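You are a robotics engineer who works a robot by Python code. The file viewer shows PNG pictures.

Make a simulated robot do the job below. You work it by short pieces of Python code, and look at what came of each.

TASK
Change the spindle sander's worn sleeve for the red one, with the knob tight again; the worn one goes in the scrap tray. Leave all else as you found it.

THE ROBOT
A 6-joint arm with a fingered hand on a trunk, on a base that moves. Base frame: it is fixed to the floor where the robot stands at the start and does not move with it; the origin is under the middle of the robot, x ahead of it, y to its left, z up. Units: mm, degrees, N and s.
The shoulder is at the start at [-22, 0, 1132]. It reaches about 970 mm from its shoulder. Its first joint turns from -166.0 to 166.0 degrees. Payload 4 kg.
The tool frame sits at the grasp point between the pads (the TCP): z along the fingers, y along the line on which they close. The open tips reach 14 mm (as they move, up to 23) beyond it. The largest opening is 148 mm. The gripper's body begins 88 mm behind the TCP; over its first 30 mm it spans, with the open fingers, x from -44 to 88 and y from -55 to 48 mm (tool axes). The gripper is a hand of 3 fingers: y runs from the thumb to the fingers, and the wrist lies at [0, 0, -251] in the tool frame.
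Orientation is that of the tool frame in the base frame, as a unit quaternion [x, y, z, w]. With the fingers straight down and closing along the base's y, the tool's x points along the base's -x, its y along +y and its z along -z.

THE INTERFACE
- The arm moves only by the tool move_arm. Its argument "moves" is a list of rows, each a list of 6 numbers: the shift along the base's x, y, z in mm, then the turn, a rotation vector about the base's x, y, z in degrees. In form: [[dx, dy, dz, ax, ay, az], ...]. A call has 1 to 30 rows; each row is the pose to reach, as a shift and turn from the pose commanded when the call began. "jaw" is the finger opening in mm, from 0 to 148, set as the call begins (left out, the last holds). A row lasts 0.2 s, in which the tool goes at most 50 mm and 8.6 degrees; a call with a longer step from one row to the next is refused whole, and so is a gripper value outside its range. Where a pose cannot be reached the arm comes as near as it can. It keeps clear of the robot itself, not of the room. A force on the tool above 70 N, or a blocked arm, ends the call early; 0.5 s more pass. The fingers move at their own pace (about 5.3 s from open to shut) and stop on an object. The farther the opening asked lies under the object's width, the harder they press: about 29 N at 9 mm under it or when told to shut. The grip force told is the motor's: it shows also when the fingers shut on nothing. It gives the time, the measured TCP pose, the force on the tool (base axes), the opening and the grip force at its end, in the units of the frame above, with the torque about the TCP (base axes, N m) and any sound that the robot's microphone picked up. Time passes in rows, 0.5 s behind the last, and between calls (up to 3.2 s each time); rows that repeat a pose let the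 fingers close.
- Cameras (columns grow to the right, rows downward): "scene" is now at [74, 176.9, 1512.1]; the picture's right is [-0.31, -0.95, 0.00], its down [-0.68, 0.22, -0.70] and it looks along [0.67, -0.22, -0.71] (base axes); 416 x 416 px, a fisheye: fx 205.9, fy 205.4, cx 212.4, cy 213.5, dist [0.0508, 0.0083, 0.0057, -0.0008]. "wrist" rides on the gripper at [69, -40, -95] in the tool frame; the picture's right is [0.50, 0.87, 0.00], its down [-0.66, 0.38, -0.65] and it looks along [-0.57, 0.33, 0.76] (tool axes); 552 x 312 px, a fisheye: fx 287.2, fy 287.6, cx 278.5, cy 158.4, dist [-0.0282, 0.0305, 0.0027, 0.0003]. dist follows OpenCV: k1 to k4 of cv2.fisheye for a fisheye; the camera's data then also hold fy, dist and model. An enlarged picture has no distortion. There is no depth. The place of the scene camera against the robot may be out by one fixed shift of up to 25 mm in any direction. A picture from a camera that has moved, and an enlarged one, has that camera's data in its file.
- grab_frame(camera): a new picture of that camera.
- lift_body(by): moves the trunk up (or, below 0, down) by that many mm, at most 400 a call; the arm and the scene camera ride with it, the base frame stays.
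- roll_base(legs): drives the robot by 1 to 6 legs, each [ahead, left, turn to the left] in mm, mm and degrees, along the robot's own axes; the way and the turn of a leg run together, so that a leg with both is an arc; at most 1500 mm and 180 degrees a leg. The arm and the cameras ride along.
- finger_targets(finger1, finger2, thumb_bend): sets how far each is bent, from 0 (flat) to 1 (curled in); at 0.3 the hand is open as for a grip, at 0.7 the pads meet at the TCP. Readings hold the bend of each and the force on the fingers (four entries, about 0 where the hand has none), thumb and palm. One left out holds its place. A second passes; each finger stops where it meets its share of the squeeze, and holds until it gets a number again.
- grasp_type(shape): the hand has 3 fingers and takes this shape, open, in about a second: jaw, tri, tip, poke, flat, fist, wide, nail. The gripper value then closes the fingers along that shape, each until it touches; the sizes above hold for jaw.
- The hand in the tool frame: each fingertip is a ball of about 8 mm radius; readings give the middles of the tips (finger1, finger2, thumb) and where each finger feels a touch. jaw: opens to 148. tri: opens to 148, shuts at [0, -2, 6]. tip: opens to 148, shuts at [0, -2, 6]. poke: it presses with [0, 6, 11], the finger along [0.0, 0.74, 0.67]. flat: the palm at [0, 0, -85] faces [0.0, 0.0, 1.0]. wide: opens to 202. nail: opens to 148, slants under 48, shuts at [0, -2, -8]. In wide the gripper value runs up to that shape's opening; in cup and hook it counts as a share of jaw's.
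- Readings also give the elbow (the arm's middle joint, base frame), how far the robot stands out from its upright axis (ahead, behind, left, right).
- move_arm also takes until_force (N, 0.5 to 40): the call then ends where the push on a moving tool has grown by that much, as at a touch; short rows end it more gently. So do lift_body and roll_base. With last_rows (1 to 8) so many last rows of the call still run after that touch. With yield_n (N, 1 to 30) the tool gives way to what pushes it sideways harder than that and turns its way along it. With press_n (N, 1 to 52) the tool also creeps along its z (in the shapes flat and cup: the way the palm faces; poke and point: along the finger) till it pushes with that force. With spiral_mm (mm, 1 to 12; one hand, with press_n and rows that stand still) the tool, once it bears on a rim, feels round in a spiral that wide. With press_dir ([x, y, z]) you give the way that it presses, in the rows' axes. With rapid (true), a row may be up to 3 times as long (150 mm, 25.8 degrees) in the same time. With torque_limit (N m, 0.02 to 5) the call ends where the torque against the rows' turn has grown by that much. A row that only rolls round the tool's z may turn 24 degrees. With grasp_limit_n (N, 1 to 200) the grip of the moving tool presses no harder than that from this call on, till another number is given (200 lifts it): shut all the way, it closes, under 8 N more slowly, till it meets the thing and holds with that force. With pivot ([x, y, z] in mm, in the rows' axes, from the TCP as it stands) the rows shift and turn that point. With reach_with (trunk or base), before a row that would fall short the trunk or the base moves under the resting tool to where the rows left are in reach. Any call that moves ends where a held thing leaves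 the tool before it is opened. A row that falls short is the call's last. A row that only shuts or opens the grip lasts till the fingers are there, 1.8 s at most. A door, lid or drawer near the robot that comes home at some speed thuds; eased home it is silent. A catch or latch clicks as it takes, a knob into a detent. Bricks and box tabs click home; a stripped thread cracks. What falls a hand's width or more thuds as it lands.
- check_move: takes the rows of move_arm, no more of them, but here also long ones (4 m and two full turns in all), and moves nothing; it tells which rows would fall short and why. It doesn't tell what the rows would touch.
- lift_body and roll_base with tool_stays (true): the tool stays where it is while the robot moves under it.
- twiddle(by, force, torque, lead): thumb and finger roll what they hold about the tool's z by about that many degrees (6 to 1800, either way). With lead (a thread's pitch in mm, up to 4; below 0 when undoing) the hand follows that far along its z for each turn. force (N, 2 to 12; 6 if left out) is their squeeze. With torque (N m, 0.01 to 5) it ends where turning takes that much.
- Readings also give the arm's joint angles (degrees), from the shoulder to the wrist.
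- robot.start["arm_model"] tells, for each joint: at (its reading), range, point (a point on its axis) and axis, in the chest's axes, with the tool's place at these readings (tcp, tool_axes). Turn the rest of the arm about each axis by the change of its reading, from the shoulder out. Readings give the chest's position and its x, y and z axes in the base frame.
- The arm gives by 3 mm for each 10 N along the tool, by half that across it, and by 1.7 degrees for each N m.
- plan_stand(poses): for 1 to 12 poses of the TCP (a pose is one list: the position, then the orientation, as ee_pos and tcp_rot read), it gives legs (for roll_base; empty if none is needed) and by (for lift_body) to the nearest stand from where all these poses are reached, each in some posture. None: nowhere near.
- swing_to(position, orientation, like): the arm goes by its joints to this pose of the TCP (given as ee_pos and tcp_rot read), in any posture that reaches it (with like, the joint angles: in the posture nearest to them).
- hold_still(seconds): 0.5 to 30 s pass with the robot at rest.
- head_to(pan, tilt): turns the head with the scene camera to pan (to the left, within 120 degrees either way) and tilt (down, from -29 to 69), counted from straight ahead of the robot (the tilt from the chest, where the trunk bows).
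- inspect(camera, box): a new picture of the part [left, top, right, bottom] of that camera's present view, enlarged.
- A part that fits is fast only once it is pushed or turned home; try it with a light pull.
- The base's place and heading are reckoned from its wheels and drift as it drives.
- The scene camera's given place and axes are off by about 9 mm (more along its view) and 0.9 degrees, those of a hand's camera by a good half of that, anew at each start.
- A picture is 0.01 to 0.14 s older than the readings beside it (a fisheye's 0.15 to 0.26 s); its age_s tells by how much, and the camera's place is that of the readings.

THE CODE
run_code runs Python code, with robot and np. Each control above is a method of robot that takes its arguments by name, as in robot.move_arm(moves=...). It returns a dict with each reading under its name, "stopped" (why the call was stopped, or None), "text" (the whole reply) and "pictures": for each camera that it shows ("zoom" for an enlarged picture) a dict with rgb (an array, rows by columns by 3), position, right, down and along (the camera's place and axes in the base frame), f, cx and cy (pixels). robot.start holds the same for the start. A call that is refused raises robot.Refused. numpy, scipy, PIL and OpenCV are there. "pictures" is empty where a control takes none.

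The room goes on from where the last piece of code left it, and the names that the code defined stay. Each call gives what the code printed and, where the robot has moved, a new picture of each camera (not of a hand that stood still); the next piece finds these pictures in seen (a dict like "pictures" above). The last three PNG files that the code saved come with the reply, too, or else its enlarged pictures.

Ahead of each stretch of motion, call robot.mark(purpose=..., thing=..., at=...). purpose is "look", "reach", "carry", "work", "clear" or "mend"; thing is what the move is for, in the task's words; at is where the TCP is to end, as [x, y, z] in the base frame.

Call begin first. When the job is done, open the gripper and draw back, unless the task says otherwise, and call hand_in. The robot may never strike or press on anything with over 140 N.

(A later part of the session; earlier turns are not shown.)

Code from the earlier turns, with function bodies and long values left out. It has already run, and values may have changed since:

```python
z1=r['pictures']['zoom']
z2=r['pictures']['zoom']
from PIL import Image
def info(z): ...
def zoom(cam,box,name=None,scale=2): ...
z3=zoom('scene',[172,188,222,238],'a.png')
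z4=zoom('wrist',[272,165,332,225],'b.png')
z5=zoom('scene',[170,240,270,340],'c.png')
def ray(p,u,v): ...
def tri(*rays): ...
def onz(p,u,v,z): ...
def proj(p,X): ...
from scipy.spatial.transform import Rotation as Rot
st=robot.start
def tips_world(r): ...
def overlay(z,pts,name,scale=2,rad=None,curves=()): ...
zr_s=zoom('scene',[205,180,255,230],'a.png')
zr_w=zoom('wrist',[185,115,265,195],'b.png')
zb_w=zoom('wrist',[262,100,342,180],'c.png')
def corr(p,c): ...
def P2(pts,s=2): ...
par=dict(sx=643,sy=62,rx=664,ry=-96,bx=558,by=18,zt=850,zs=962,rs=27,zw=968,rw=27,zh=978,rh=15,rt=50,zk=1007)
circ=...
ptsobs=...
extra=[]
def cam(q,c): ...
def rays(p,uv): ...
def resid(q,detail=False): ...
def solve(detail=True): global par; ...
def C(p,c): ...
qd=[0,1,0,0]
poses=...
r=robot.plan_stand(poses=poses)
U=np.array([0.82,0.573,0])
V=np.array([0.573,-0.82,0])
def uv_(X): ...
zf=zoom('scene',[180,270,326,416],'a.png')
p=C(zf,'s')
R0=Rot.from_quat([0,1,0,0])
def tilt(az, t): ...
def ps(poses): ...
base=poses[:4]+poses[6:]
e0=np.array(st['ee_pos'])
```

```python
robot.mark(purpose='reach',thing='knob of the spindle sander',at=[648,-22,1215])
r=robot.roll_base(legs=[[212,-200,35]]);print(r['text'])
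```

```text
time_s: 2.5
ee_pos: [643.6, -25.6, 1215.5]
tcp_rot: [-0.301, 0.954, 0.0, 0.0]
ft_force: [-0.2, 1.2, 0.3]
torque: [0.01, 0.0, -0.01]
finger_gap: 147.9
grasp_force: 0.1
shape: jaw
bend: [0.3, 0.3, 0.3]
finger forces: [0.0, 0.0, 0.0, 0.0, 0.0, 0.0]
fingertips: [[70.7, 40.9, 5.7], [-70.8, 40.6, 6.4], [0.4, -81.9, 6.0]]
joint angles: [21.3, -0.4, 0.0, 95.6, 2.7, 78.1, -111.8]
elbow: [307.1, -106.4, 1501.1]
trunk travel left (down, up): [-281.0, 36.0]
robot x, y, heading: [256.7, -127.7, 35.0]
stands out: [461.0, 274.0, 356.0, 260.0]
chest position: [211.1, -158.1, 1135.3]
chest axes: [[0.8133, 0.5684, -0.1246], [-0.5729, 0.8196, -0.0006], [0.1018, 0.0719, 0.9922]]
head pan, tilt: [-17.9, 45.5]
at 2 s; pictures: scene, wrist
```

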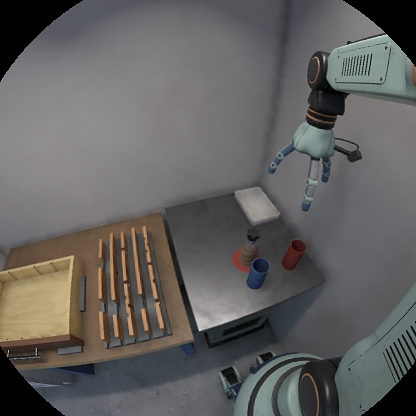

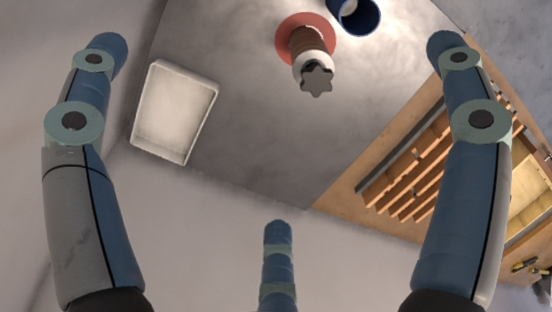

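```python
last=r
def circle(o,z,r,a0=0,a1=360,n=73,q=None):
    q=q or par; t=np.radians(np.linspace(a0,a1,n)); g=lambda k:q[k] if isinstance(k,str) else k
    x,y=(q[o+'x'],q[o+'y']) if isinstance(o,str) else o
    return np.stack([x+g(r)*np.cos(t),y+g(r)*np.sin(t),np.full(n,g(z))],1)
def zoomat(camname,X,half):
    p=robot.grab_frame(camera=camname)['pictures'][camname]
    u,v=proj(C(p,camname[0]),np.array(X,float))[0]; H,Wd=p['rgb'].shape[:2]
    u=int(np.clip(u,half,Wd-half));v=int(np.clip(v,half,H-half))
    return zoom(camname,[u-half,v-half,u+half,v+half])
def allc(): return [circle('s','zw','rw'),circle('s','zh','rh'),circle('s','zt','rt'),circle('s','zk',21),circle('r','zs','rs'),circle('r','zt','rs'),circle('b','zs','rs'),circle('b','zt','rs')]
y1=zoomat('scene',[610,45,925],34); y2=zoomat('scene',[657,-95,912],30); y3=zoomat('wrist',[620,50,940],56)
for z,c,n in((y1,'s','a.png'),(y2,'s','b.png'),(y3,'w','c.png')): overlay(C(z,c),[],n,curves=allc())
```

```text
at 2 s; pictures: a.png, b.png, c.png
```

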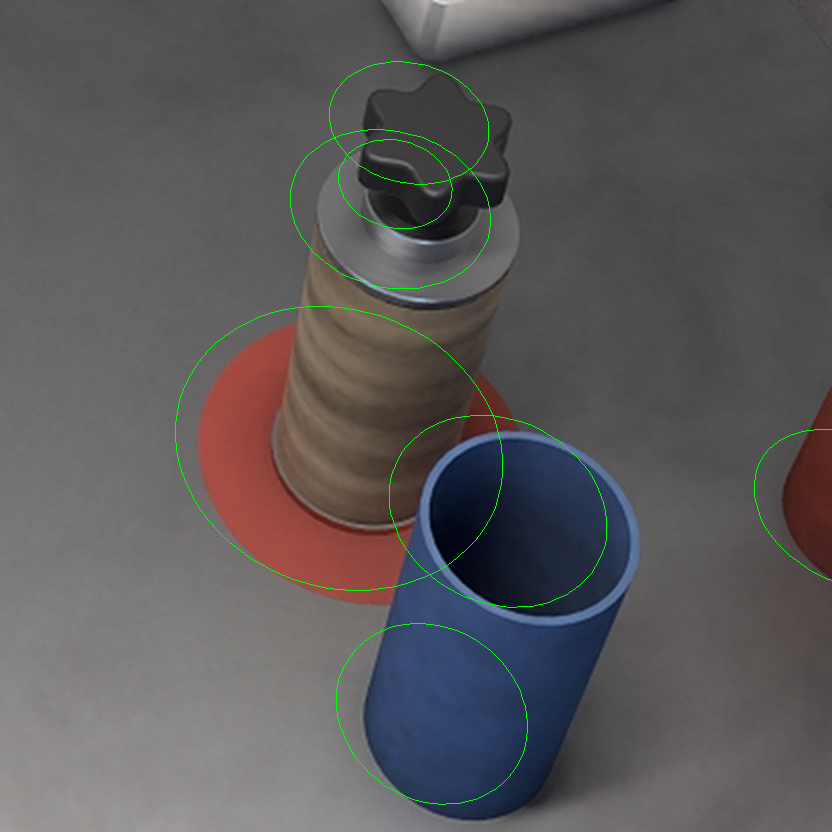

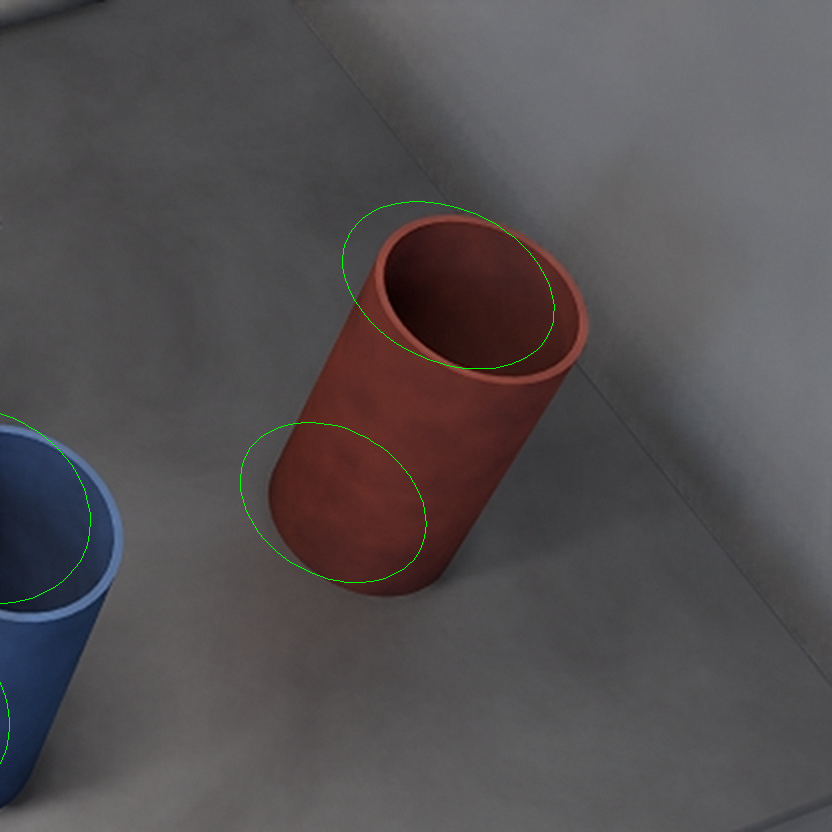

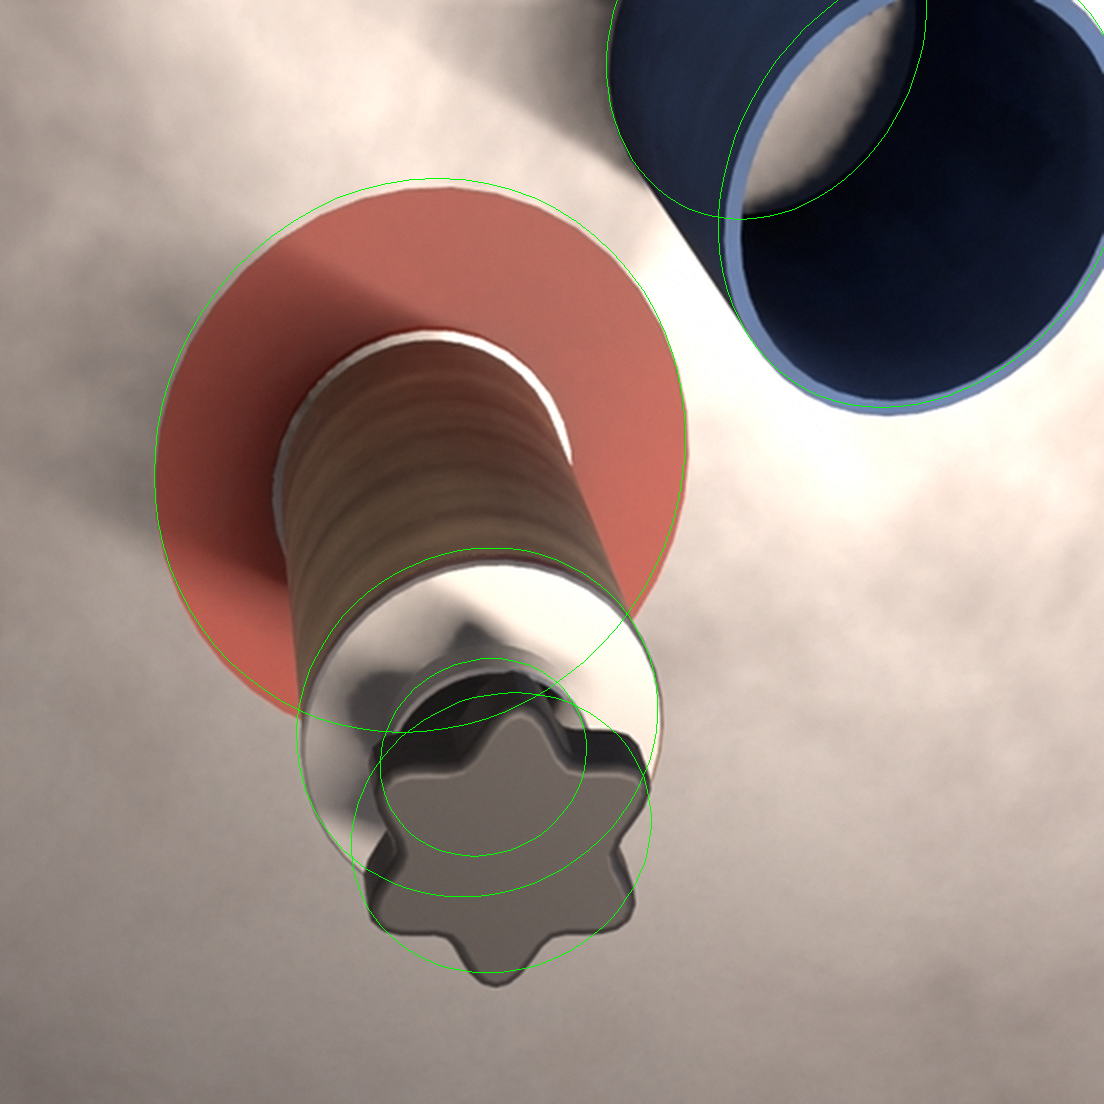

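```python
zh2=zoom('scene',[258,136,338,216]); T2=tips_world(last); overlay(C(zh2,'s'),T2,'a.png',rad=8)
```

```text
at 2 s; pictures: a.png
```

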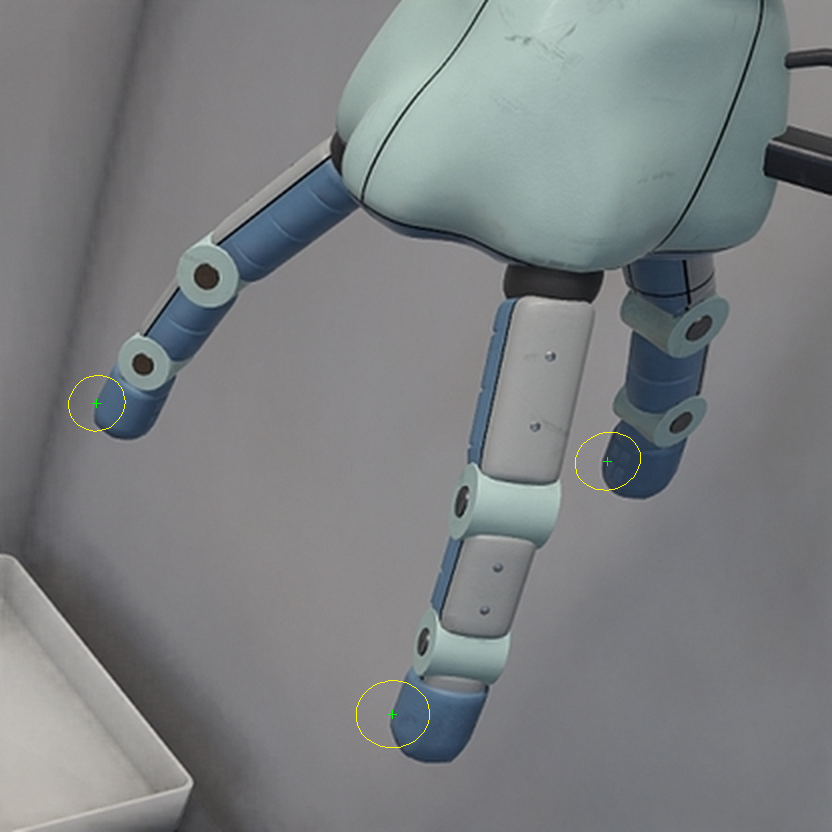

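```python
for i in range(3): par[f'cn{i}']=par[f'cs{i}']
par.update(ox=0.,oy=0.,oa=0.)
def cam(q,c):
    if c=='n': return np.array([q['cn0'],q['cn1'],q['cn2'],q['cs3'],q['cs4'],q['cs5']])
    return np.array([q[f'c{c}{i}'] for i in range(6)])
for z in(zr_s,zr_w,zb_w,z3,z4,z1,z2): z['old']=True
def CC(p,c,q):
    p=corr(p,cam(q,c))
    if p.get('old'):
        R=Rot.from_euler('z',q['oa'],degrees=True)
        for k in('right','down','along'): p[k]=R.apply(p[k])
        p['position']=R.apply(p['position'])+[q['ox'],q['oy'],0]
    return p
def C(p,c): return CC(p,c,par)
def resid(q,detail=False):
    out=[]
    for p,c,o,z,r,pts in circ:
        O,D=rays(CC(p,c,q),pts); X=O+D*((q[z]-O[2])/D[:,2])[:,None]
        e=(np.hypot(X[:,0]-q[o+'x'],X[:,1]-q[o+'y'])-q[r])
        if detail: print(c,o,z,r,e.round(2) if len(e)<8 else (len(e),e.mean().round(2),e.std().round(2)))
        out+=list(e/0.3*min(1,np.sqrt(6/len(e))))
    for p,c,fn,uv,s in ptsobs:
        O,D=rays(CC(p,c,q),uv);v=np.array(fn(q))-O;e=v-D[0]*(v@D[0])
        if detail: print(c,'pt',e.round(2))
        out+=list(e/s)
    out+=list(cam(q,'s')/[15,15,15,.7,.7,.7])+list(cam(q,'w')/[4,4,5,.4,.4,.4])+list((cam(q,'n')-cam(q,'s'))[:3]/10)
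    out+=[(cam(q,'n')-cam(q,'s'))[:3]@[0,-.70,-.71]/0.5,q['ox']/3,q['oy']/3,q['oa']/0.4]
    for fn in extra: out+=list(np.atleast_1d(fn(q)))
    return np.array(out)
circ+=[
(y1,'n','s','zw','rw',P2([(317,208),(519,238),(430,302)])),
(y1,'n','s','zt','rt',P2([(198,447),(296,322),(389,604),(511,415)])),
(y1,'n','b','zs','rs',P2([(420,510),(639,547),(512,432),(548,625)])),
(y1,'n','b','zt','rs',P2([(364,715),(472,820)])),
(y2,'n','r','zs','rs',P2([(375,275),(588,325),(450,215),(515,384)])),
(y2,'n','r','zt','rs',P2([(268,495),(388,596)])),
(y3,'w','s','zw','rw',P2([(300,745),(663,720),(500,563)])),
(y3,'w','s','zt','rt',P2([(156,480),(440,187),(689,445)])),
(y3,'w','b','zs','rs',P2([(724,240),(890,415)])),
]
ptsobs+=[(y1,'n',lambda q:[q['sx'],q['sy'],q['zk']],P2((438,136)),0.7),(y3,'w',lambda q:[q['sx'],q['sy'],q['zk']],P2((508,852)),0.5),
(zh2,'n',lambda q:T2[1],P2((126,409)),1.5),(zh2,'n',lambda q:T2[0],P2((430,727)),1.5),(zh2,'n',lambda q:T2[2],P2((638,466)),1.5)]
solve(False)
def zoomat(camname,X,half):
    p=robot.grab_frame(camera=camname)['pictures'][camname]
    u,v=proj(C(p,'n' if camname=='scene' else 'w'),np.array(X,float))[0]; H,Wd=p['rgb'].shape[:2]
    u=int(np.clip(u,half,Wd-half));v=int(np.clip(v,half,H-half))
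    return zoom(camname,[u-half,v-half,u+half,v+half])
L=np.array([onz(C(y3,'w'),*uv,par['zk']) for uv in P2([(521,711),(647,783),(629,920),(496,986),(372,920),(385,787)])])
c=L.mean(0);print(c,[(round(np.degrees(np.arctan2(*(l-c)[1::-1]))%60,1),round(np.hypot(*(l-c)[:2]),1)) for l in L])
L=np.array([onz(C(y3,'w'),*uv,par['zk']) for uv in P2([(570,768),(614,852),(550,936),(452,937),(403,853),(464,769)])])
c=L.mean(0);print(c,[(round(np.degrees(np.arctan2(*(l-c)[1::-1]))%60,1),round(np.hypot(*(l-c)[:2]),1)) for l in L])
```

```text
sx=633.87±1.06, sy=59.12±0.87, rx=656.47±1.20, ry=-93.71±0.81, bx=553.72±0.99, by=17.40±0.79, zt=857.43±3.04, zs=969.01±2.25, rs=27.03±0.19, zw=977.05±2.22, rw=27.48±0.22, zh=987.34±2.20, rh=15.35±0.19, rt=50.95±0.37, zk=1013.82±2.04, cs0=2.74±2.28, cs1=9.16±1.23, cs2=25.85±3.03, cs3=0.09±0.08, cs4=0.32±0.19, cs5=0.04±0.18, cw0=0.78±1.04, cw1=6.91±0.75, cw2=0.86±1.06, cw3=-0.24±0.09, cw4=-0.07±0.18, cw5=-0.02±0.19, cn0=-5.48±2.22, cn1=5.84±1.15, cn2=29.58±2.99, ox=0.43±1.86, oy=0.95±1.58, oa=0.03±0.09
[ 633.7095021    59.8480848  1013.82341352] [(np.float64(5.4), np.float64(20.7)), (np.float64(5.0), np.float64(21.1)), (np.float64(6.0), np.float64(21.0)), (np.float64(5.4), np.float64(20.8)), (np.float64(3.6), np.float64(21.3)), (np.float64(6.0), np.float64(20.5))]
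[ 633.61948558   59.87408363 1013.82341352] [(np.float64(35.2), np.float64(14.6)), (np.float64(36.2), np.float64(14.8)), (np.float64(34.3), np.float64(14.6)), (np.float64(36.4), np.float64(14.7)), (np.float64(34.5), np.float64(14.9)), (np.float64(35.2), np.float64(14.5))]
at 2 s; pictures: none, as the robot has not moved
```

```python
cmd=np.array([643.6,-25.6,1215.5,35.0])
def yaw_of(r,near):
    R=Rot.from_quat(r['tcp_rot'])*R0.inv(); x=R.apply([1,0,0]); y=np.degrees(np.arctan2(x[1],x[0]))
    return y+360*round((near-y)/360)
def brief(r):
    zt=Rot.from_quat(r['tcp_rot']).apply([0,0,1])
    print('t',r['time_s'],'stop',r['stopped'],'pos',r['ee_pos'],'yaw %.1f'%yaw_of(r,-63.5-r['joint angles'][6]),'lean',np.degrees(zt[:2]).round(2),'F',r['ft_force'],'T',r['torque'],'gap',r['finger_gap'],'grip',r['grasp_force'],'ff',r['finger forces'],'tips',r['fingertips'],'j7',r['joint angles'][6],{k:v for k,v in r.items() if k not in st})
def send(wps,show=True,**kw):
    global cmd,last
    wps=np.atleast_2d(np.array(wps,float))
    rows=[[*(w[:3]-cmd[:3]),0,0,w[3]-cmd[3]] for w in wps]
    r=robot.move_arm(moves=[[round(float(a),3) for a in row] for row in rows],**kw); last=r
    if r['stopped']: cmd=np.array([*r['ee_pos'],yaw_of(r,-55.5-r['joint angles'][0]-r['joint angles'][6])])
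    else: cmd=wps[-1].copy()
    if show: brief(r)
    return r
def ease(n,a=0.2):
    t=(np.arange(n)+0.5)/n; v=np.minimum(1,np.minimum(t,1-t)/a); s=np.cumsum(v); return s/s[-1]
def line(to,n,frm=None,a=0.2):
    frm=cmd if frm is None else np.array(frm,float); return [frm+(np.array(to,float)-frm)*s for s in ease(n,a)]
robot.mark(purpose='reach',thing='knob',at=[633.7,59.7,1019])
r=send(line([633.7,59.7,1062,-175],28,a=0.11),jaw=58)
```

```text
t 8.6 stop None pos [634.9, 60.4, 1060.8] yaw -175.2 lean [ 0.12 -0.11] F [-0.4, 0.0, 1.1] T [0.0, 0.02, -0.01] gap 58.4 grip 0.0 ff [0.1, 0.0, 0.0, 0.0, 0.0, 0.1] tips [[32.4, 18.5, 6.4], [-31.4, 19.5, 5.9], [-0.3, -36.9, 5.9]] j7 111.0 {"joints allow a turn about the tool's z of": [60.0, -280.0]}
at 9 s; pictures: scene, wrist
```

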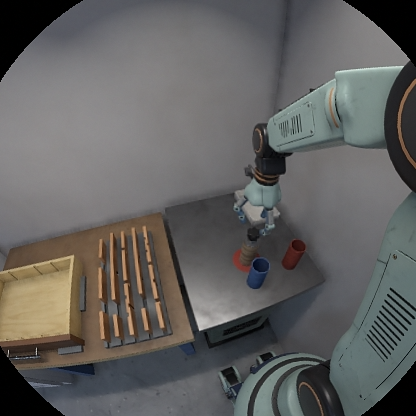

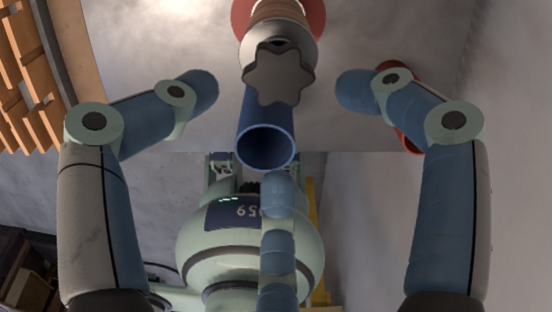

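```python
y4=zoom('wrist',[219,0,339,120]); y5=zoom('wrist',[220,100,310,190]); y6=zoomat('scene',[634,60,1040],32)
overlay(C(y4,'w'),[],'a.png',curves=allc());overlay(C(y5,'w'),tips_world(last),'b.png',curves=allc(),rad=8);overlay(C(y6,'n'),tips_world(last),'c.png',curves=allc(),rad=8)
```

```text
at 9 s; pictures: a.png, b.png, c.png
```

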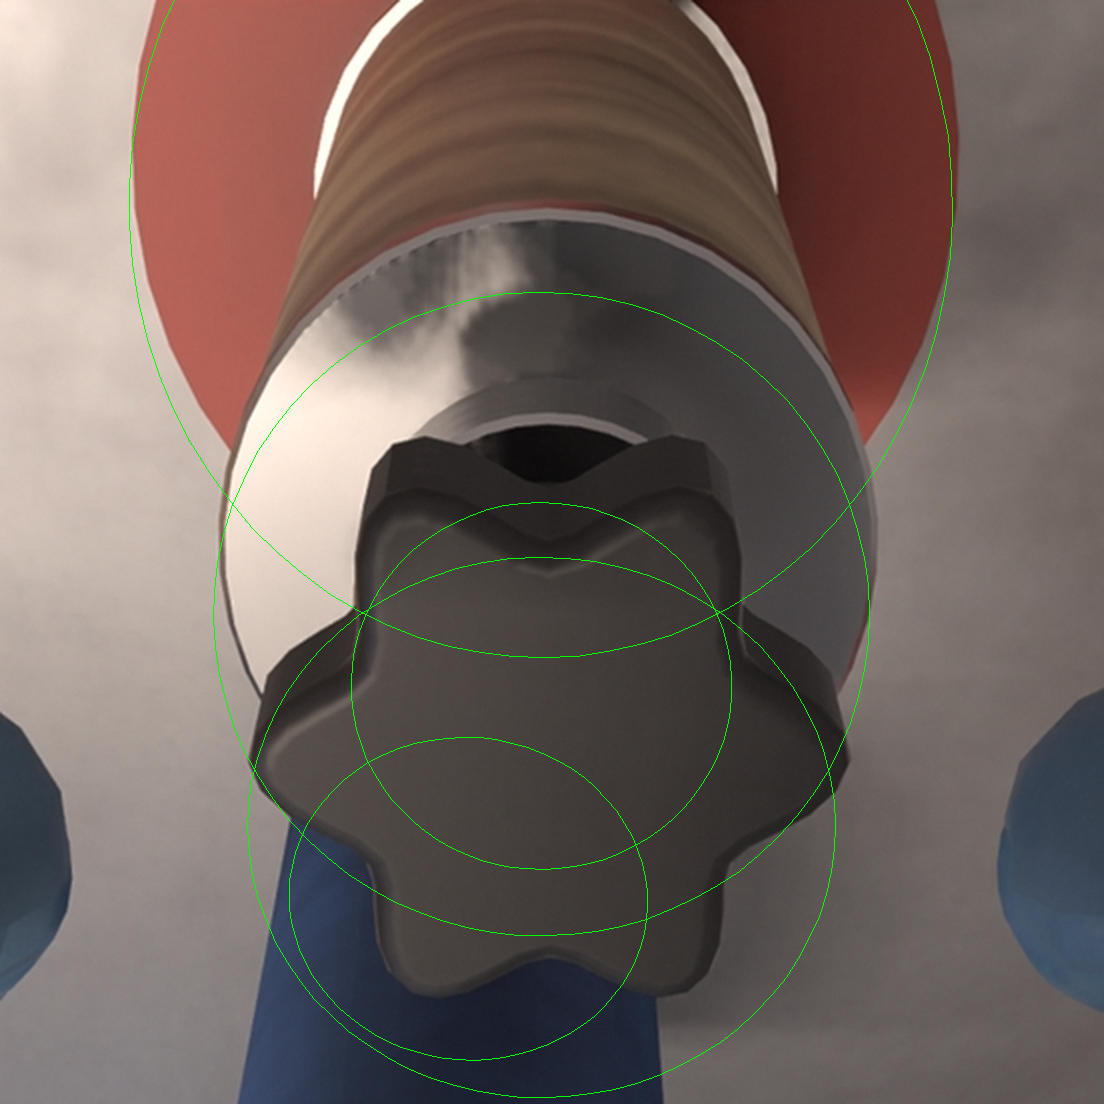

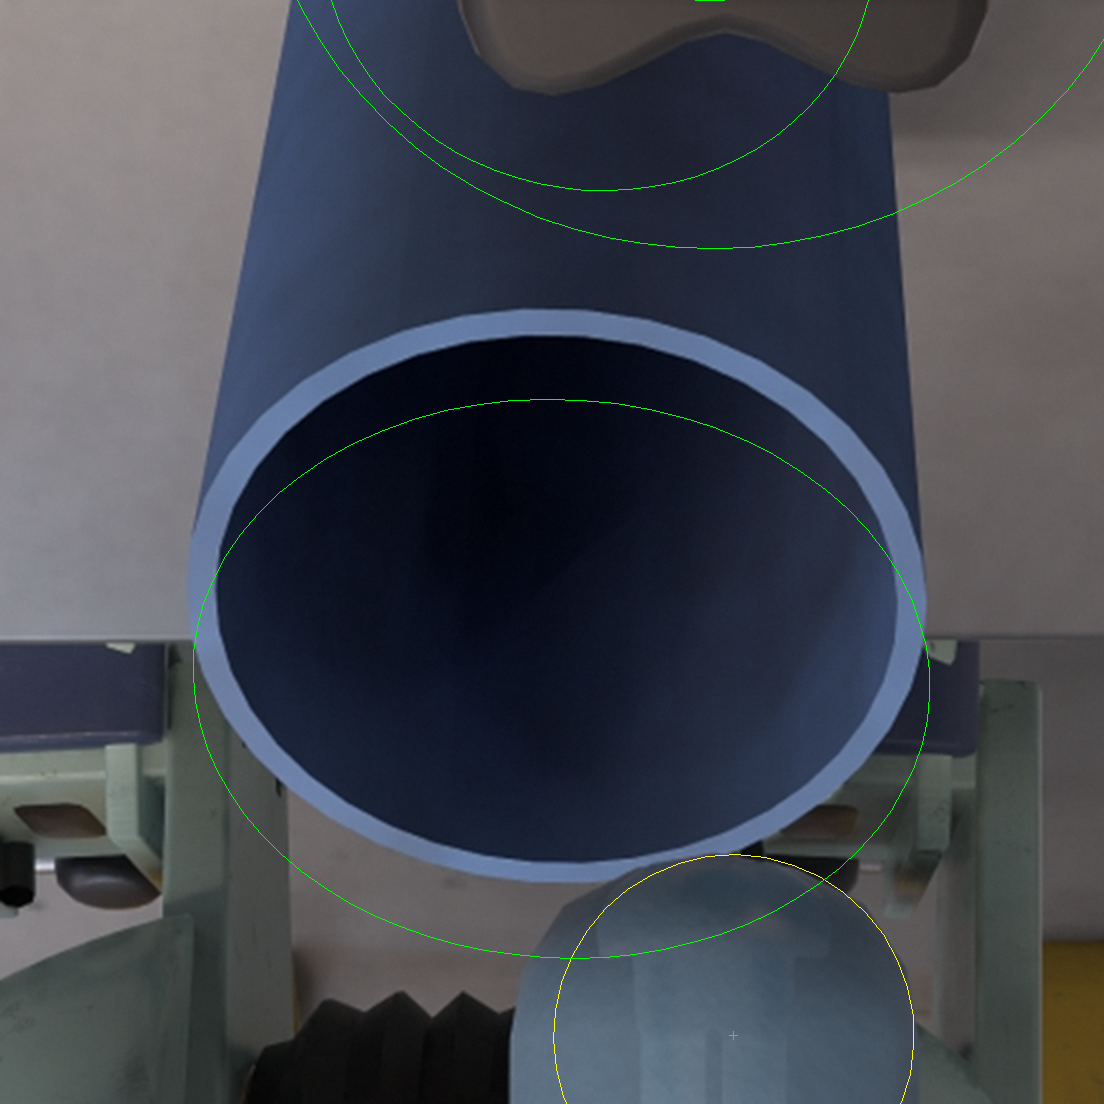

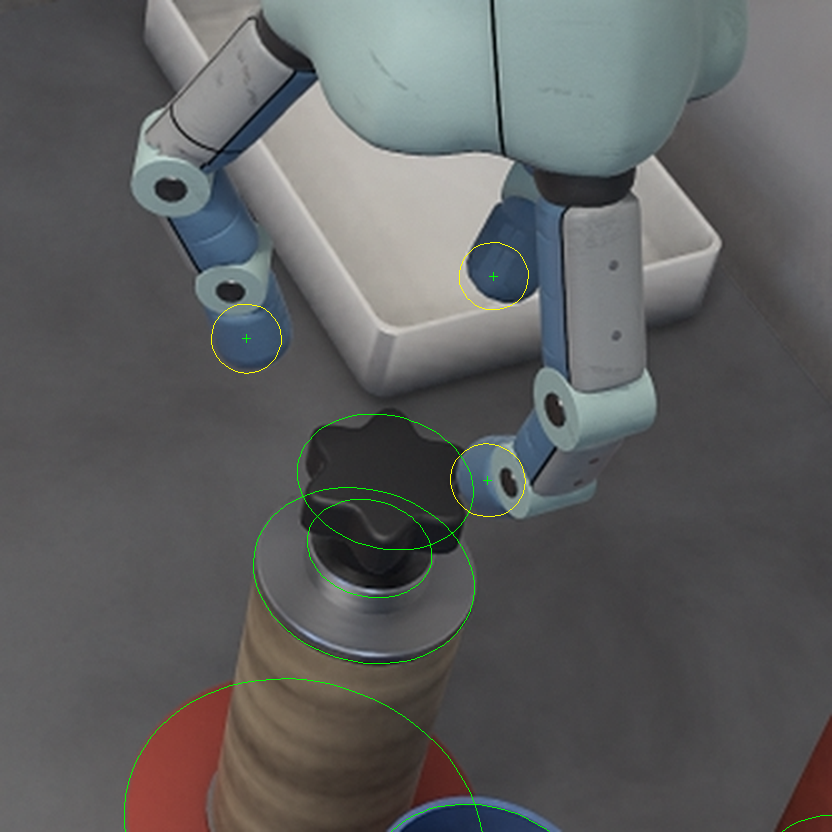

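```python
T3=tips_world(last)
ptsobs=[(p,c,f,uv,(4 if s==1.5 else s)) for p,c,f,uv,s in ptsobs]
circ+=[
(y4,'w','s','zw','rw',P2([(222,530),(875,530),(550,215),(263,694),(838,692)])),
(y4,'w','s','zt','rt',P2([(133,150),(959,140),(231,453),(866,443)])),
(y4,'w','s','zh','rh',P2([(550,417)])),
(y5,'w','b','zs','rs',P2([(188,580),(927,600),(550,308),(565,883)])),
(y6,'n','s','zw','rw',P2([(254,560),(475,590),(380,657)])),
]
ptsobs+=[(y6,'n',lambda q:T3[2],P2((252,332)),2),(y6,'n',lambda q:T3[0],P2((503,268)),2),(y6,'n',lambda q:T3[1],P2((492,472)),2)]
Lp=P2([(377,505),(722,503),(843,758),(690,982),(404,983),(257,758)])
L=np.array([onz(C(y4,'w'),*uv,par['zk']) for uv in Lp]); uvk=proj(C(y4,'w'),L.mean(0))[0]
ptsobs+=[(y4,'w',lambda q:[q['sx'],q['sy'],q['zk']],uvk,0.4)]
solve()
```

```text
sx=635.79±0.28, sy=61.81±0.20, rx=658.96±0.63, ry=-94.24±0.56, bx=553.88±0.40, by=19.26±0.43, zt=848.25±1.62, zs=962.22±1.36, rs=27.61±0.12, zw=970.46±1.38, rw=27.97±0.15, zh=980.93±1.42, rh=15.71±0.17, rt=52.05±0.22, zk=1007.85±1.39, cs0=-1.42±2.30, cs1=10.85±1.37, cs2=18.61±2.41, cs3=0.12±0.08, cs4=0.26±0.21, cs5=-0.03±0.21, cw0=-0.96±0.63, cw1=7.78±0.93, cw2=0.53±1.18, cw3=-0.21±0.08, cw4=0.01±0.20, cw5=-0.15±0.22, cn0=-9.67±2.16, cn1=7.47±1.27, cn2=22.43±2.35, ox=-5.17±1.07, oy=0.73±1.50, oa=-0.10±0.09
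s r zs rs [ 0.1  -0.02  0.04  0.42]
s r zt rs [ 0.12 -0.14  0.28  0.05 -0.11]
s b zs rs [ 0.05 -0.15  0.12 -0.04]
w r zs rs [ 0.1  -0.11 -0.04  0.41]
w r zt rs [ 0.15 -0.07 -0.23  0.02  0.22]
w b zs rs [ 0.18 -0.07 -0.06  0.28]
w b zt rs [ 0.18 -0.12 -0.04 -0.18 -0.28]
w s zt rt [-0.12  0.14  0.05]
s s zw rw [0.05 0.3  0.28]
s s zt rt [ 0.03  0.09 -0.68 -0.52]
s s zh rh [-0.25 -0.21 -1.05]
w s zw rw [-0.15  0.05  0.14]
w s zh rh [0.22 0.18 0.63]
n s zw rw [0.16 0.09 0.17]
n s zt rt [ 0.17  0.43  0.06 -0.45]
n b zs rs [-0.11  0.02 -0.5   0.18]
n b zt rs [-0.25 -0.1 ]
n r zs rs [-0.14  0.15 -0.07  0.1 ]
n r zt rs [-0.02 -0.26]
w s zw rw [ 0.18  0.41 -0.45]
w s zt rt [0.21 0.03 0.08]
w b zs rs [ 0.1  -0.46]
w s zw rw [-0.23 -0.02 -0.38 -0.44  0.02]
w s zt rt [-0.09  0.12  0.11 -0.01]
w s zh rh [0.14]
w b zs rs [ 0.44 -0.45  0.16  0.06]
n s zw rw [ 0.04  0.26 -1.69]
s pt [0.27 0.36 0.23]
w pt [-0.24 -0.15 -0.38]
s pt [-1.45 -1.81 -0.16]
s pt [ 0.52 -0.94  1.33]
s pt [-0.85 -0.57 -0.1 ]
w pt [-0.5   0.72 -0.11]
w pt [0.43 1.26 0.88]
w pt [-0.16  1.65 -0.83]
n pt [0.37 0.15 0.32]
w pt [ 0.34 -0.51 -0.23]
n pt [-0.39 -3.21 -0.41]
n pt [ 0.48 -1.63  1.18]
n pt [-1.09 -2.2  -0.57]
n pt [ 0.44 -2.32  0.26]
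n pt [-0.4  -0.93 -0.36]
n pt [ 0.26 -1.93  0.36]
w pt [-0.16 -0.07  0.08]
at 9 s; pictures: none, as the robot has not moved
```

```python
cmd[:3]=last['ee_pos']
robot.mark(purpose='reach',thing='knob',at=[635.8,61.8,1007.5])
r=send(line([635.8,61.8,1007.5,-175],6,a=0.3),jaw=44)
r=send([cmd]*4,jaw=18)
y7=zoom('wrist',[178,40,378,240]); y8=zoomat('scene',[636,62,1000],26)
overlay(C(y7,'w'),tips_world(last),'a.png',curves=allc(),rad=8);overlay(C(y8,'n'),tips_world(last),'b.png',curves=allc(),rad=8)
```

```text
t 10.1 stop None pos [637.7, 60.1, 1010.0] yaw -175.2 lean [ 0.   -0.11] F [0.9, -0.1, -0.7] T [0.01, 0.02, 0.03] gap 44.0 grip 0.1 ff [0.0, 0.0, 0.1, 0.0, 0.0, 0.1] tips [[25.5, 14.8, 4.9], [-26.3, 14.9, 5.5], [0.0, -29.6, 5.9]] j7 111.0 {"joints allow a turn about the tool's z of": [60.0, -280.0]}
t 12.3 stop None pos [636.5, 60.6, 1008.4] yaw -175.2 lean [ 0.12 -0.11] F [2.3, 0.0, -2.6] T [-0.01, -0.04, -0.01] gap 35.2 grip 29.3 ff [20.3, 17.4, 0.0, 0.1, 19.2, 0.1] tips [[23.1, 11.3, 5.1], [-20.2, 10.7, 5.0], [0.6, -23.8, 4.9]] j7 111.0 {'mean force': [0.8, 0.15, 0.05], 'touch': [[18.1, 9.6, 5.4], [-15.7, 9.1, 5.1], [0.2, -19.2, 4.9]], "joints allow a turn about the tool's z of": [60.0, -280.0]}
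at 12 s; pictures: scene, wrist, a.png, b.png
```

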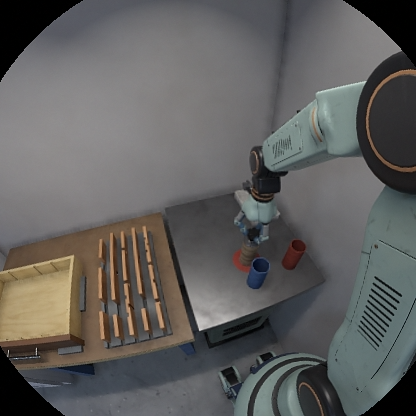

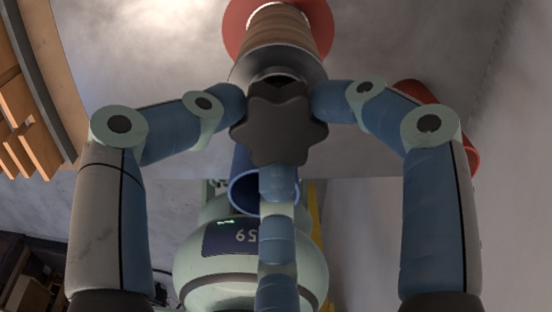

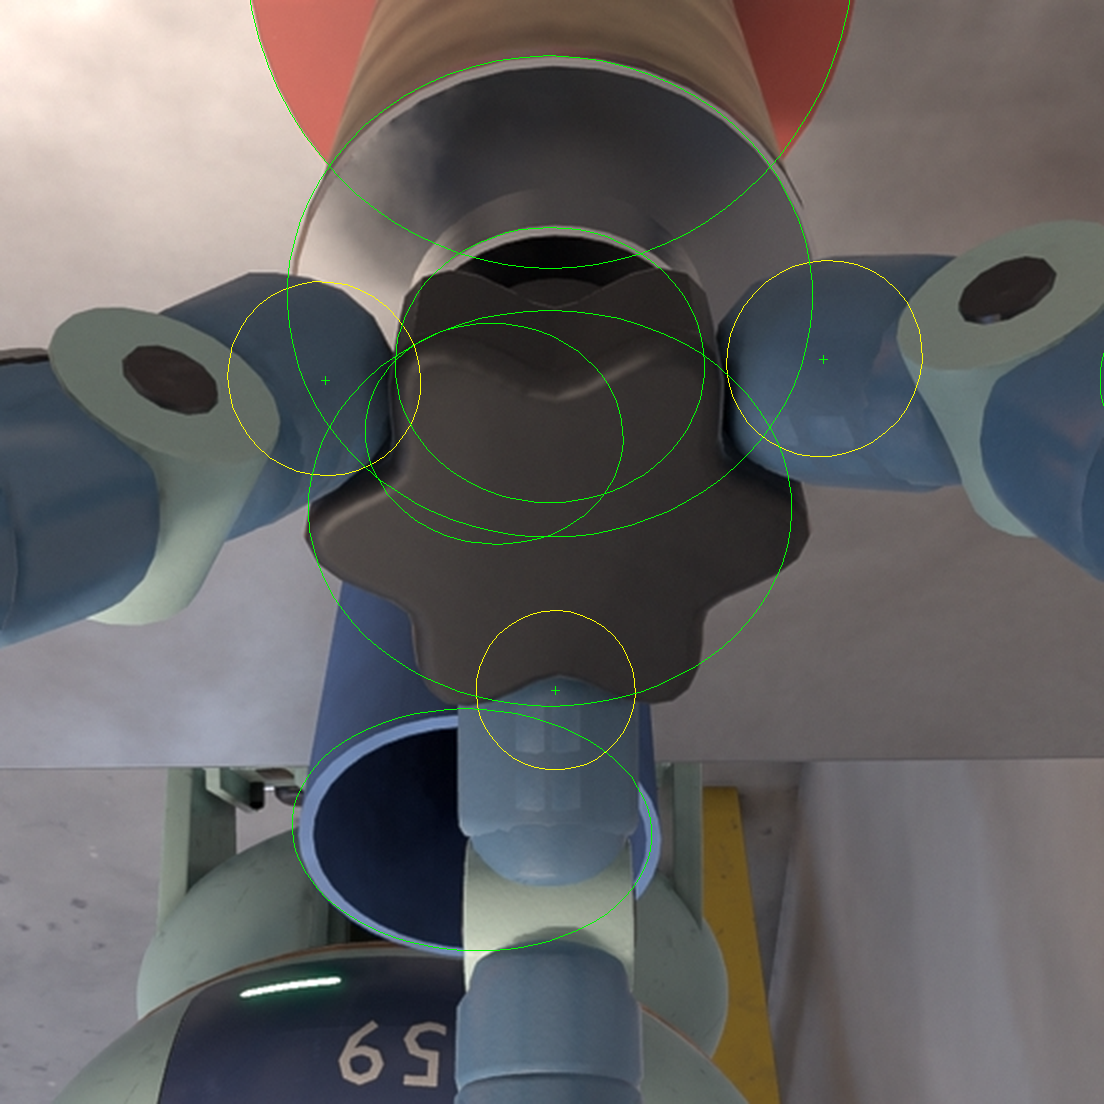

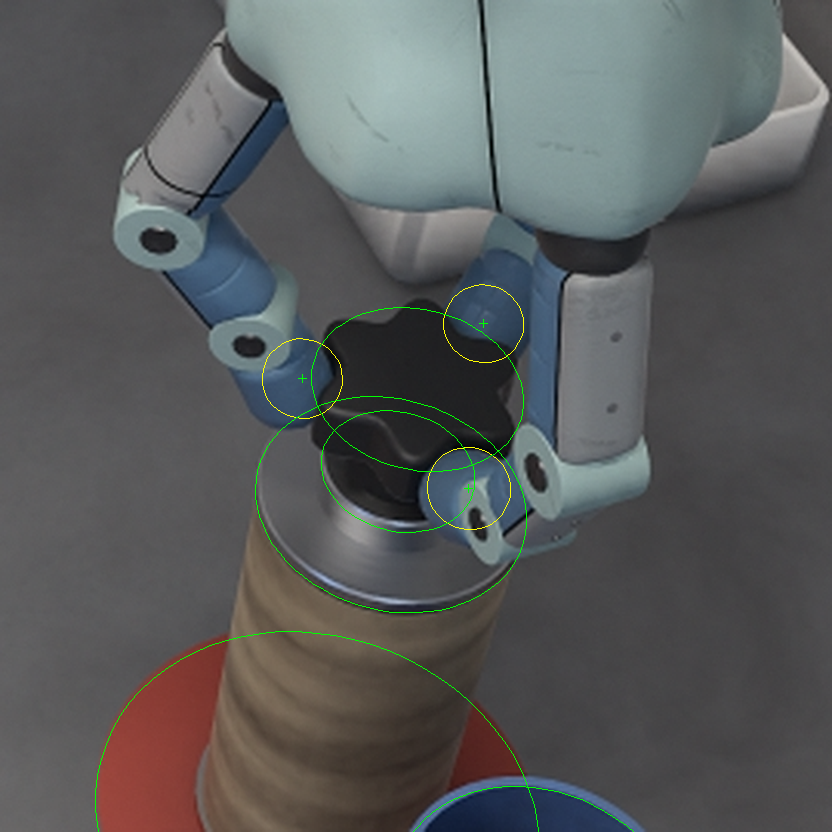

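```python
robot.mark(purpose='work',thing='knob',at=[636.6,61.7,1008])
c0=cmd.copy()
ang=np.cumsum([1.5,2,2,2,2,2,2.5,3,4,5,6,8])
r=send([c0+[0.8*a/40,-0.1*a/40,1.5*a/360,a] for a in ang],torque_limit=1.2)
print(r['text'])
```

```text
t 15.1 stop None pos [637.2, 59.5, 1008.2] yaw -134.8 lean [-0.02 -0.26] F [-3.3, -4.3, -0.1] T [-0.03, 0.04, -0.02] gap 35.3 grip 28.9 ff [24.7, 24.9, 0.0, 0.0, 24.1, 0.0] tips [[21.0, 13.8, 5.0], [-20.2, 10.7, 5.0], [0.2, -23.2, 4.3]] j7 70.9 {'touch': [[17.0, 10.1, 5.2], [-16.5, 9.1, 5.6], [0.8, -19.0, 4.9]], "joints allow a turn about the tool's z of": [100.0, -240.0]}
time_s: 15.1
ee_pos: [637.2, 59.5, 1008.2]
tcp_rot: [0.923, 0.384, -0.001, 0.002]
ft_force: [-3.3, -4.3, -0.1]
torque: [-0.03, 0.04, -0.02]
finger_gap: 35.3
grasp_force: 28.9
shape: jaw
bend: [0.62, 0.62, 0.61]
finger forces: [24.7, 24.9, 0.0, 0.0, 24.1, 0.0]
fingertips: [[21.0, 13.8, 5.0], [-20.2, 10.7, 5.0], [0.2, -23.2, 4.3]]
touch: [[17.0, 10.1, 5.2], [-16.5, 9.1, 5.6], [0.8, -19.0, 4.9]]
joint angles: [8.3, 14.0, 0.0, 112.0, 1.0, 47.0, 70.9]
elbow: [389.4, -61.4, 1467.5]
joints allow a turn about the tool's z of: [100.0, -240.0]
trunk travel left (down, up): [-281.0, 36.0]
robot x, y, heading: [255.1, -129.3, 34.9]
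stands out: [508.0, 273.0, 354.0, 260.0]
chest position: [213.1, -159.8, 1136.3]
chest axes: [[0.813, 0.5686, -0.1251], [-0.5731, 0.8195, 0.0003], [0.1026, 0.0714, 0.9921]]
head pan, tilt: [-17.9, 45.5]
at 15 s; pictures: scene, wrist
```

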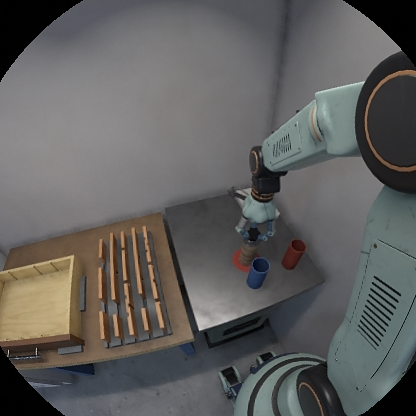

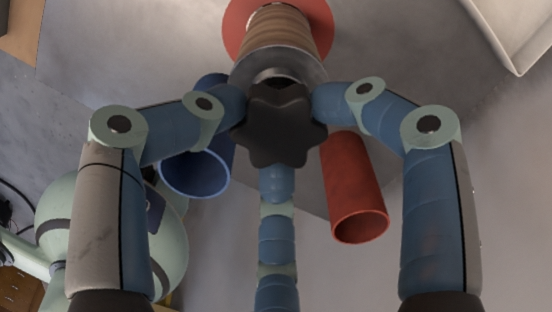

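```python
def rz(a): return Rot.from_euler('z',a,degrees=True)
def turnrows(K,e,psi0,psi1,z0,lead,n,a=0.15):
    # K: axis (cmd frame); e: knob axis offset from TCP at yaw 0 (base axes)
    out=[]
    for s in ease(n,a):
        p=psi0+(psi1-psi0)*s; o=rz(p).apply([e[0],e[1],0]); out.append([K[0]-o[0],K[1]-o[1],z0+lead*(p-psi0)/360,p])
    return out
K=np.array([637.05,61.65]); e=rz(175).apply([1.25,-0.15,0])
rows=turnrows(K,e,cmd[3],101,cmd[2],1.5,12)
try: r=send(rows+[rows[-1]]*2)
except robot.Refused as ex: print(ex)
```

```text
t 18.1 stop None pos [637.1, 61.7, 1010.3] yaw 101.1 lean [-0.06 -0.25] F [-0.6, -1.5, 0.4] T [0.0, 0.0, -0.06] gap 35.9 grip 20.5 ff [19.9, 16.5, 0.0, 0.0, 18.7, 0.1] tips [[21.1, 11.9, 5.1], [-20.2, 10.7, 5.0], [-0.1, -24.2, 5.0]] j7 -165.2 {'mean force': [1.4, 0.47, -0.08], 'touch': [[18.4, 8.5, 4.8], [-16.0, 8.7, 4.7], [0.2, -19.0, 4.7]], "joints allow a turn about the tool's z of": [330.0, 0.0]}
at 18 s; pictures: scene, wrist
```

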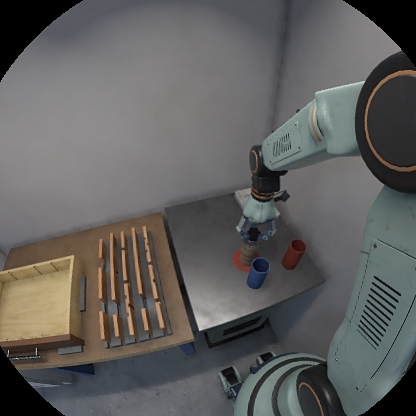

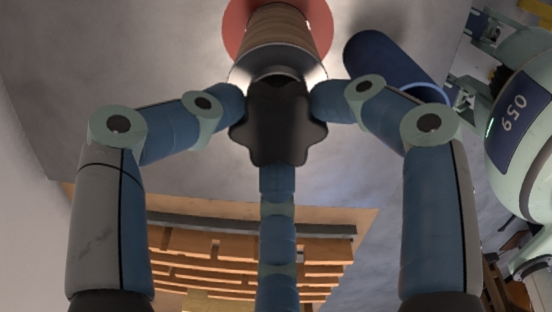

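```python
y9=zoom('wrist',[178,40,378,240])
Image.fromarray(np.concatenate([y7['rgb'][:400,100:450],y9['rgb'][:400,100:450]],1)).resize((1400,800),Image.LANCZOS).save('a.png')
r=send([cmd+[0,0,1.2,0]]*3)
```

```text
t 19.2 stop None pos [637.2, 61.7, 1010.6] yaw 101.0 lean [-0.22 -0.27] F [-1.6, -0.3, -3.4] T [0.01, -0.01, -0.02] gap 35.7 grip 29.1 ff [25.5, 21.6, 0.1, 0.0, 24.4, 0.0] tips [[21.1, 11.9, 5.1], [-20.2, 10.7, 5.0], [-0.1, -24.2, 5.0]] j7 -165.2 {'mean force': [-0.33, -0.55, -2.68], 'touch': [[17.7, 8.9, 4.7], [-15.4, 9.0, 5.1], [0.3, -19.0, 5.6]], "joints allow a turn about the tool's z of": [330.0, 0.0]}
at 19 s; pictures: scene, wrist, a.png
```

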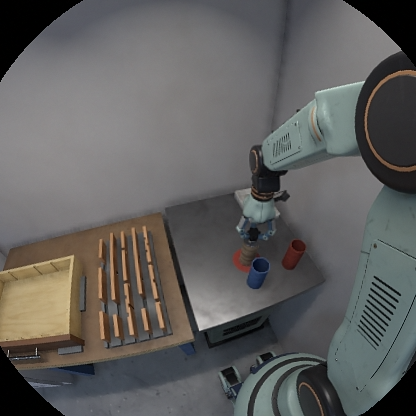

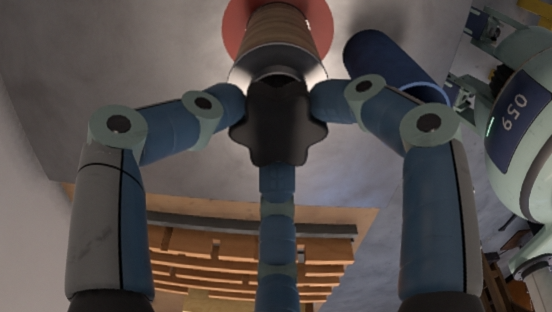

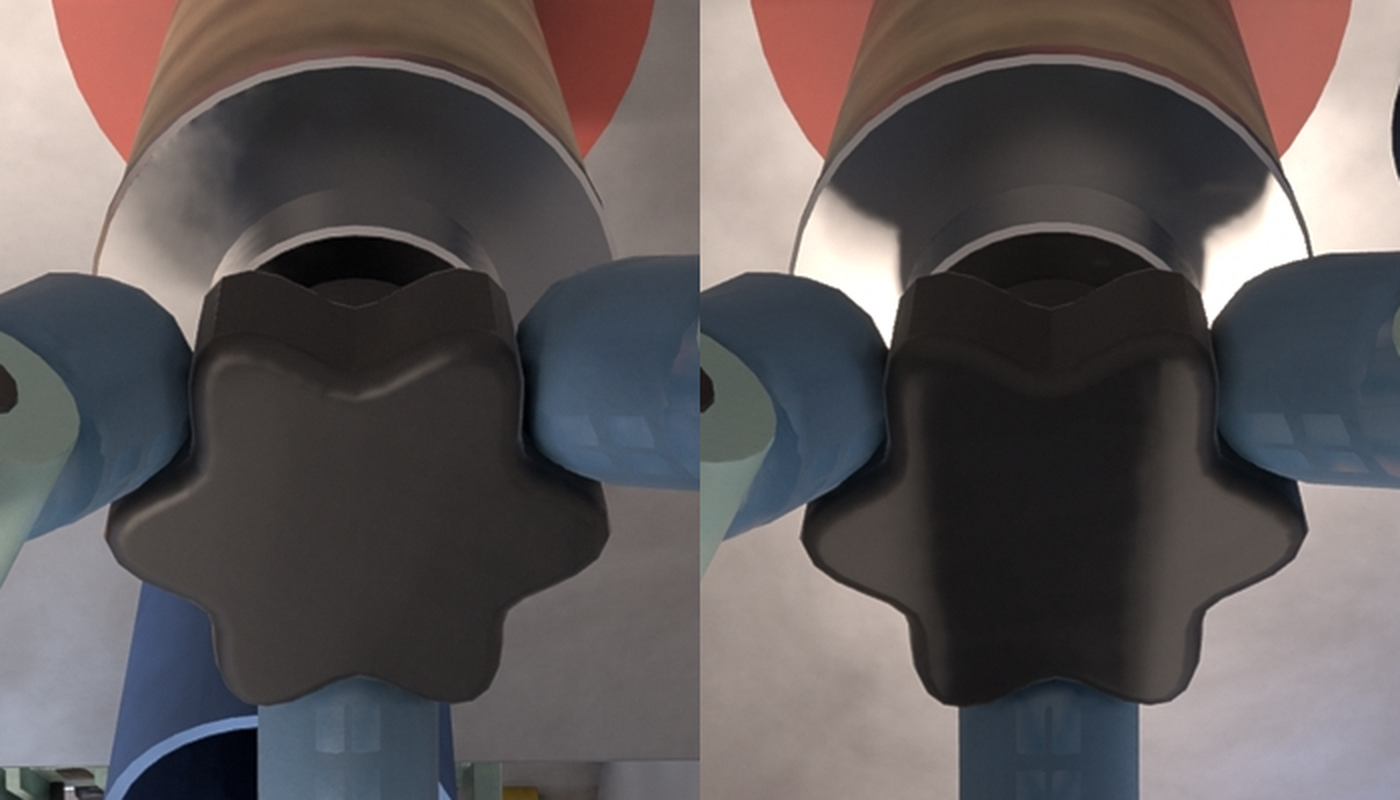

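```python
total=276.
def undo_stroke():
    global total
    zk=1007.5+1.5*total/360
    back=line([K[0],K[1],zk,-199],15,a=0.15)
    send([cmd]+back,jaw=52,show=False)
    r=send([cmd],jaw=22)
    rows=turnrows(K,(0,0),-199,101,zk,1.5,15)
    for i,w in enumerate(rows): w[2]+=1.2*max(0,(i-10)/4)
    r=send(rows+[rows[-1]]*2); total+=300
    return r
robot.mark(purpose='work',thing='knob',at=[637,61.6,1011])
r=undo_stroke()
y10=zoom('wrist',[178,40,378,240])
Image.fromarray(np.concatenate([y7['rgb'][:400,100:450],y10['rgb'][:400,100:450]],1)).resize((1400,800),Image.LANCZOS).save('a.png')
```

```text
t 25.8 stop None pos [638.1, 60.8, 1008.5] yaw -199.2 lean [-0.13 -0.09] F [0.0, 0.2, -2.1] T [0.02, -0.03, 0.03] gap 37.4 grip 20.2 ff [17.3, 16.2, 0.0, 0.1, 16.8, 0.0] tips [[19.6, 11.6, 5.0], [-20.7, 12.9, 3.7], [0.5, -24.1, 4.3]] j7 134.5 {'mean force': [0.44, 0.07, -0.1], 'touch': [[16.8, 10.4, 4.8], [-15.6, 9.0, 4.3], [-0.1, -19.5, 5.1]], "joints allow a turn about the tool's z of": [30.0, -300.0]}
t 29.3 stop None pos [638.2, 59.8, 1009.0] yaw 101.0 lean [-0.41  0.04] F [-0.8, -1.1, -8.1] T [0.02, 0.0, -0.07] gap 37.3 grip 28.6 ff [25.2, 23.2, 0.0, 0.0, 24.9, 0.0] tips [[19.6, 11.6, 5.0], [-20.1, 12.0, 4.1], [-0.3, -23.0, 3.6]] j7 -165.7 {'mean force': [-0.47, -1.24, -8.98], 'touch': [[16.8, 9.7, 4.6], [-15.3, 9.0, 3.8], [0.1, -18.0, 4.2]], "joints allow a turn about the tool's z of": [330.0, 0.0]}
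at 29 s; pictures: scene, wrist, a.png
```

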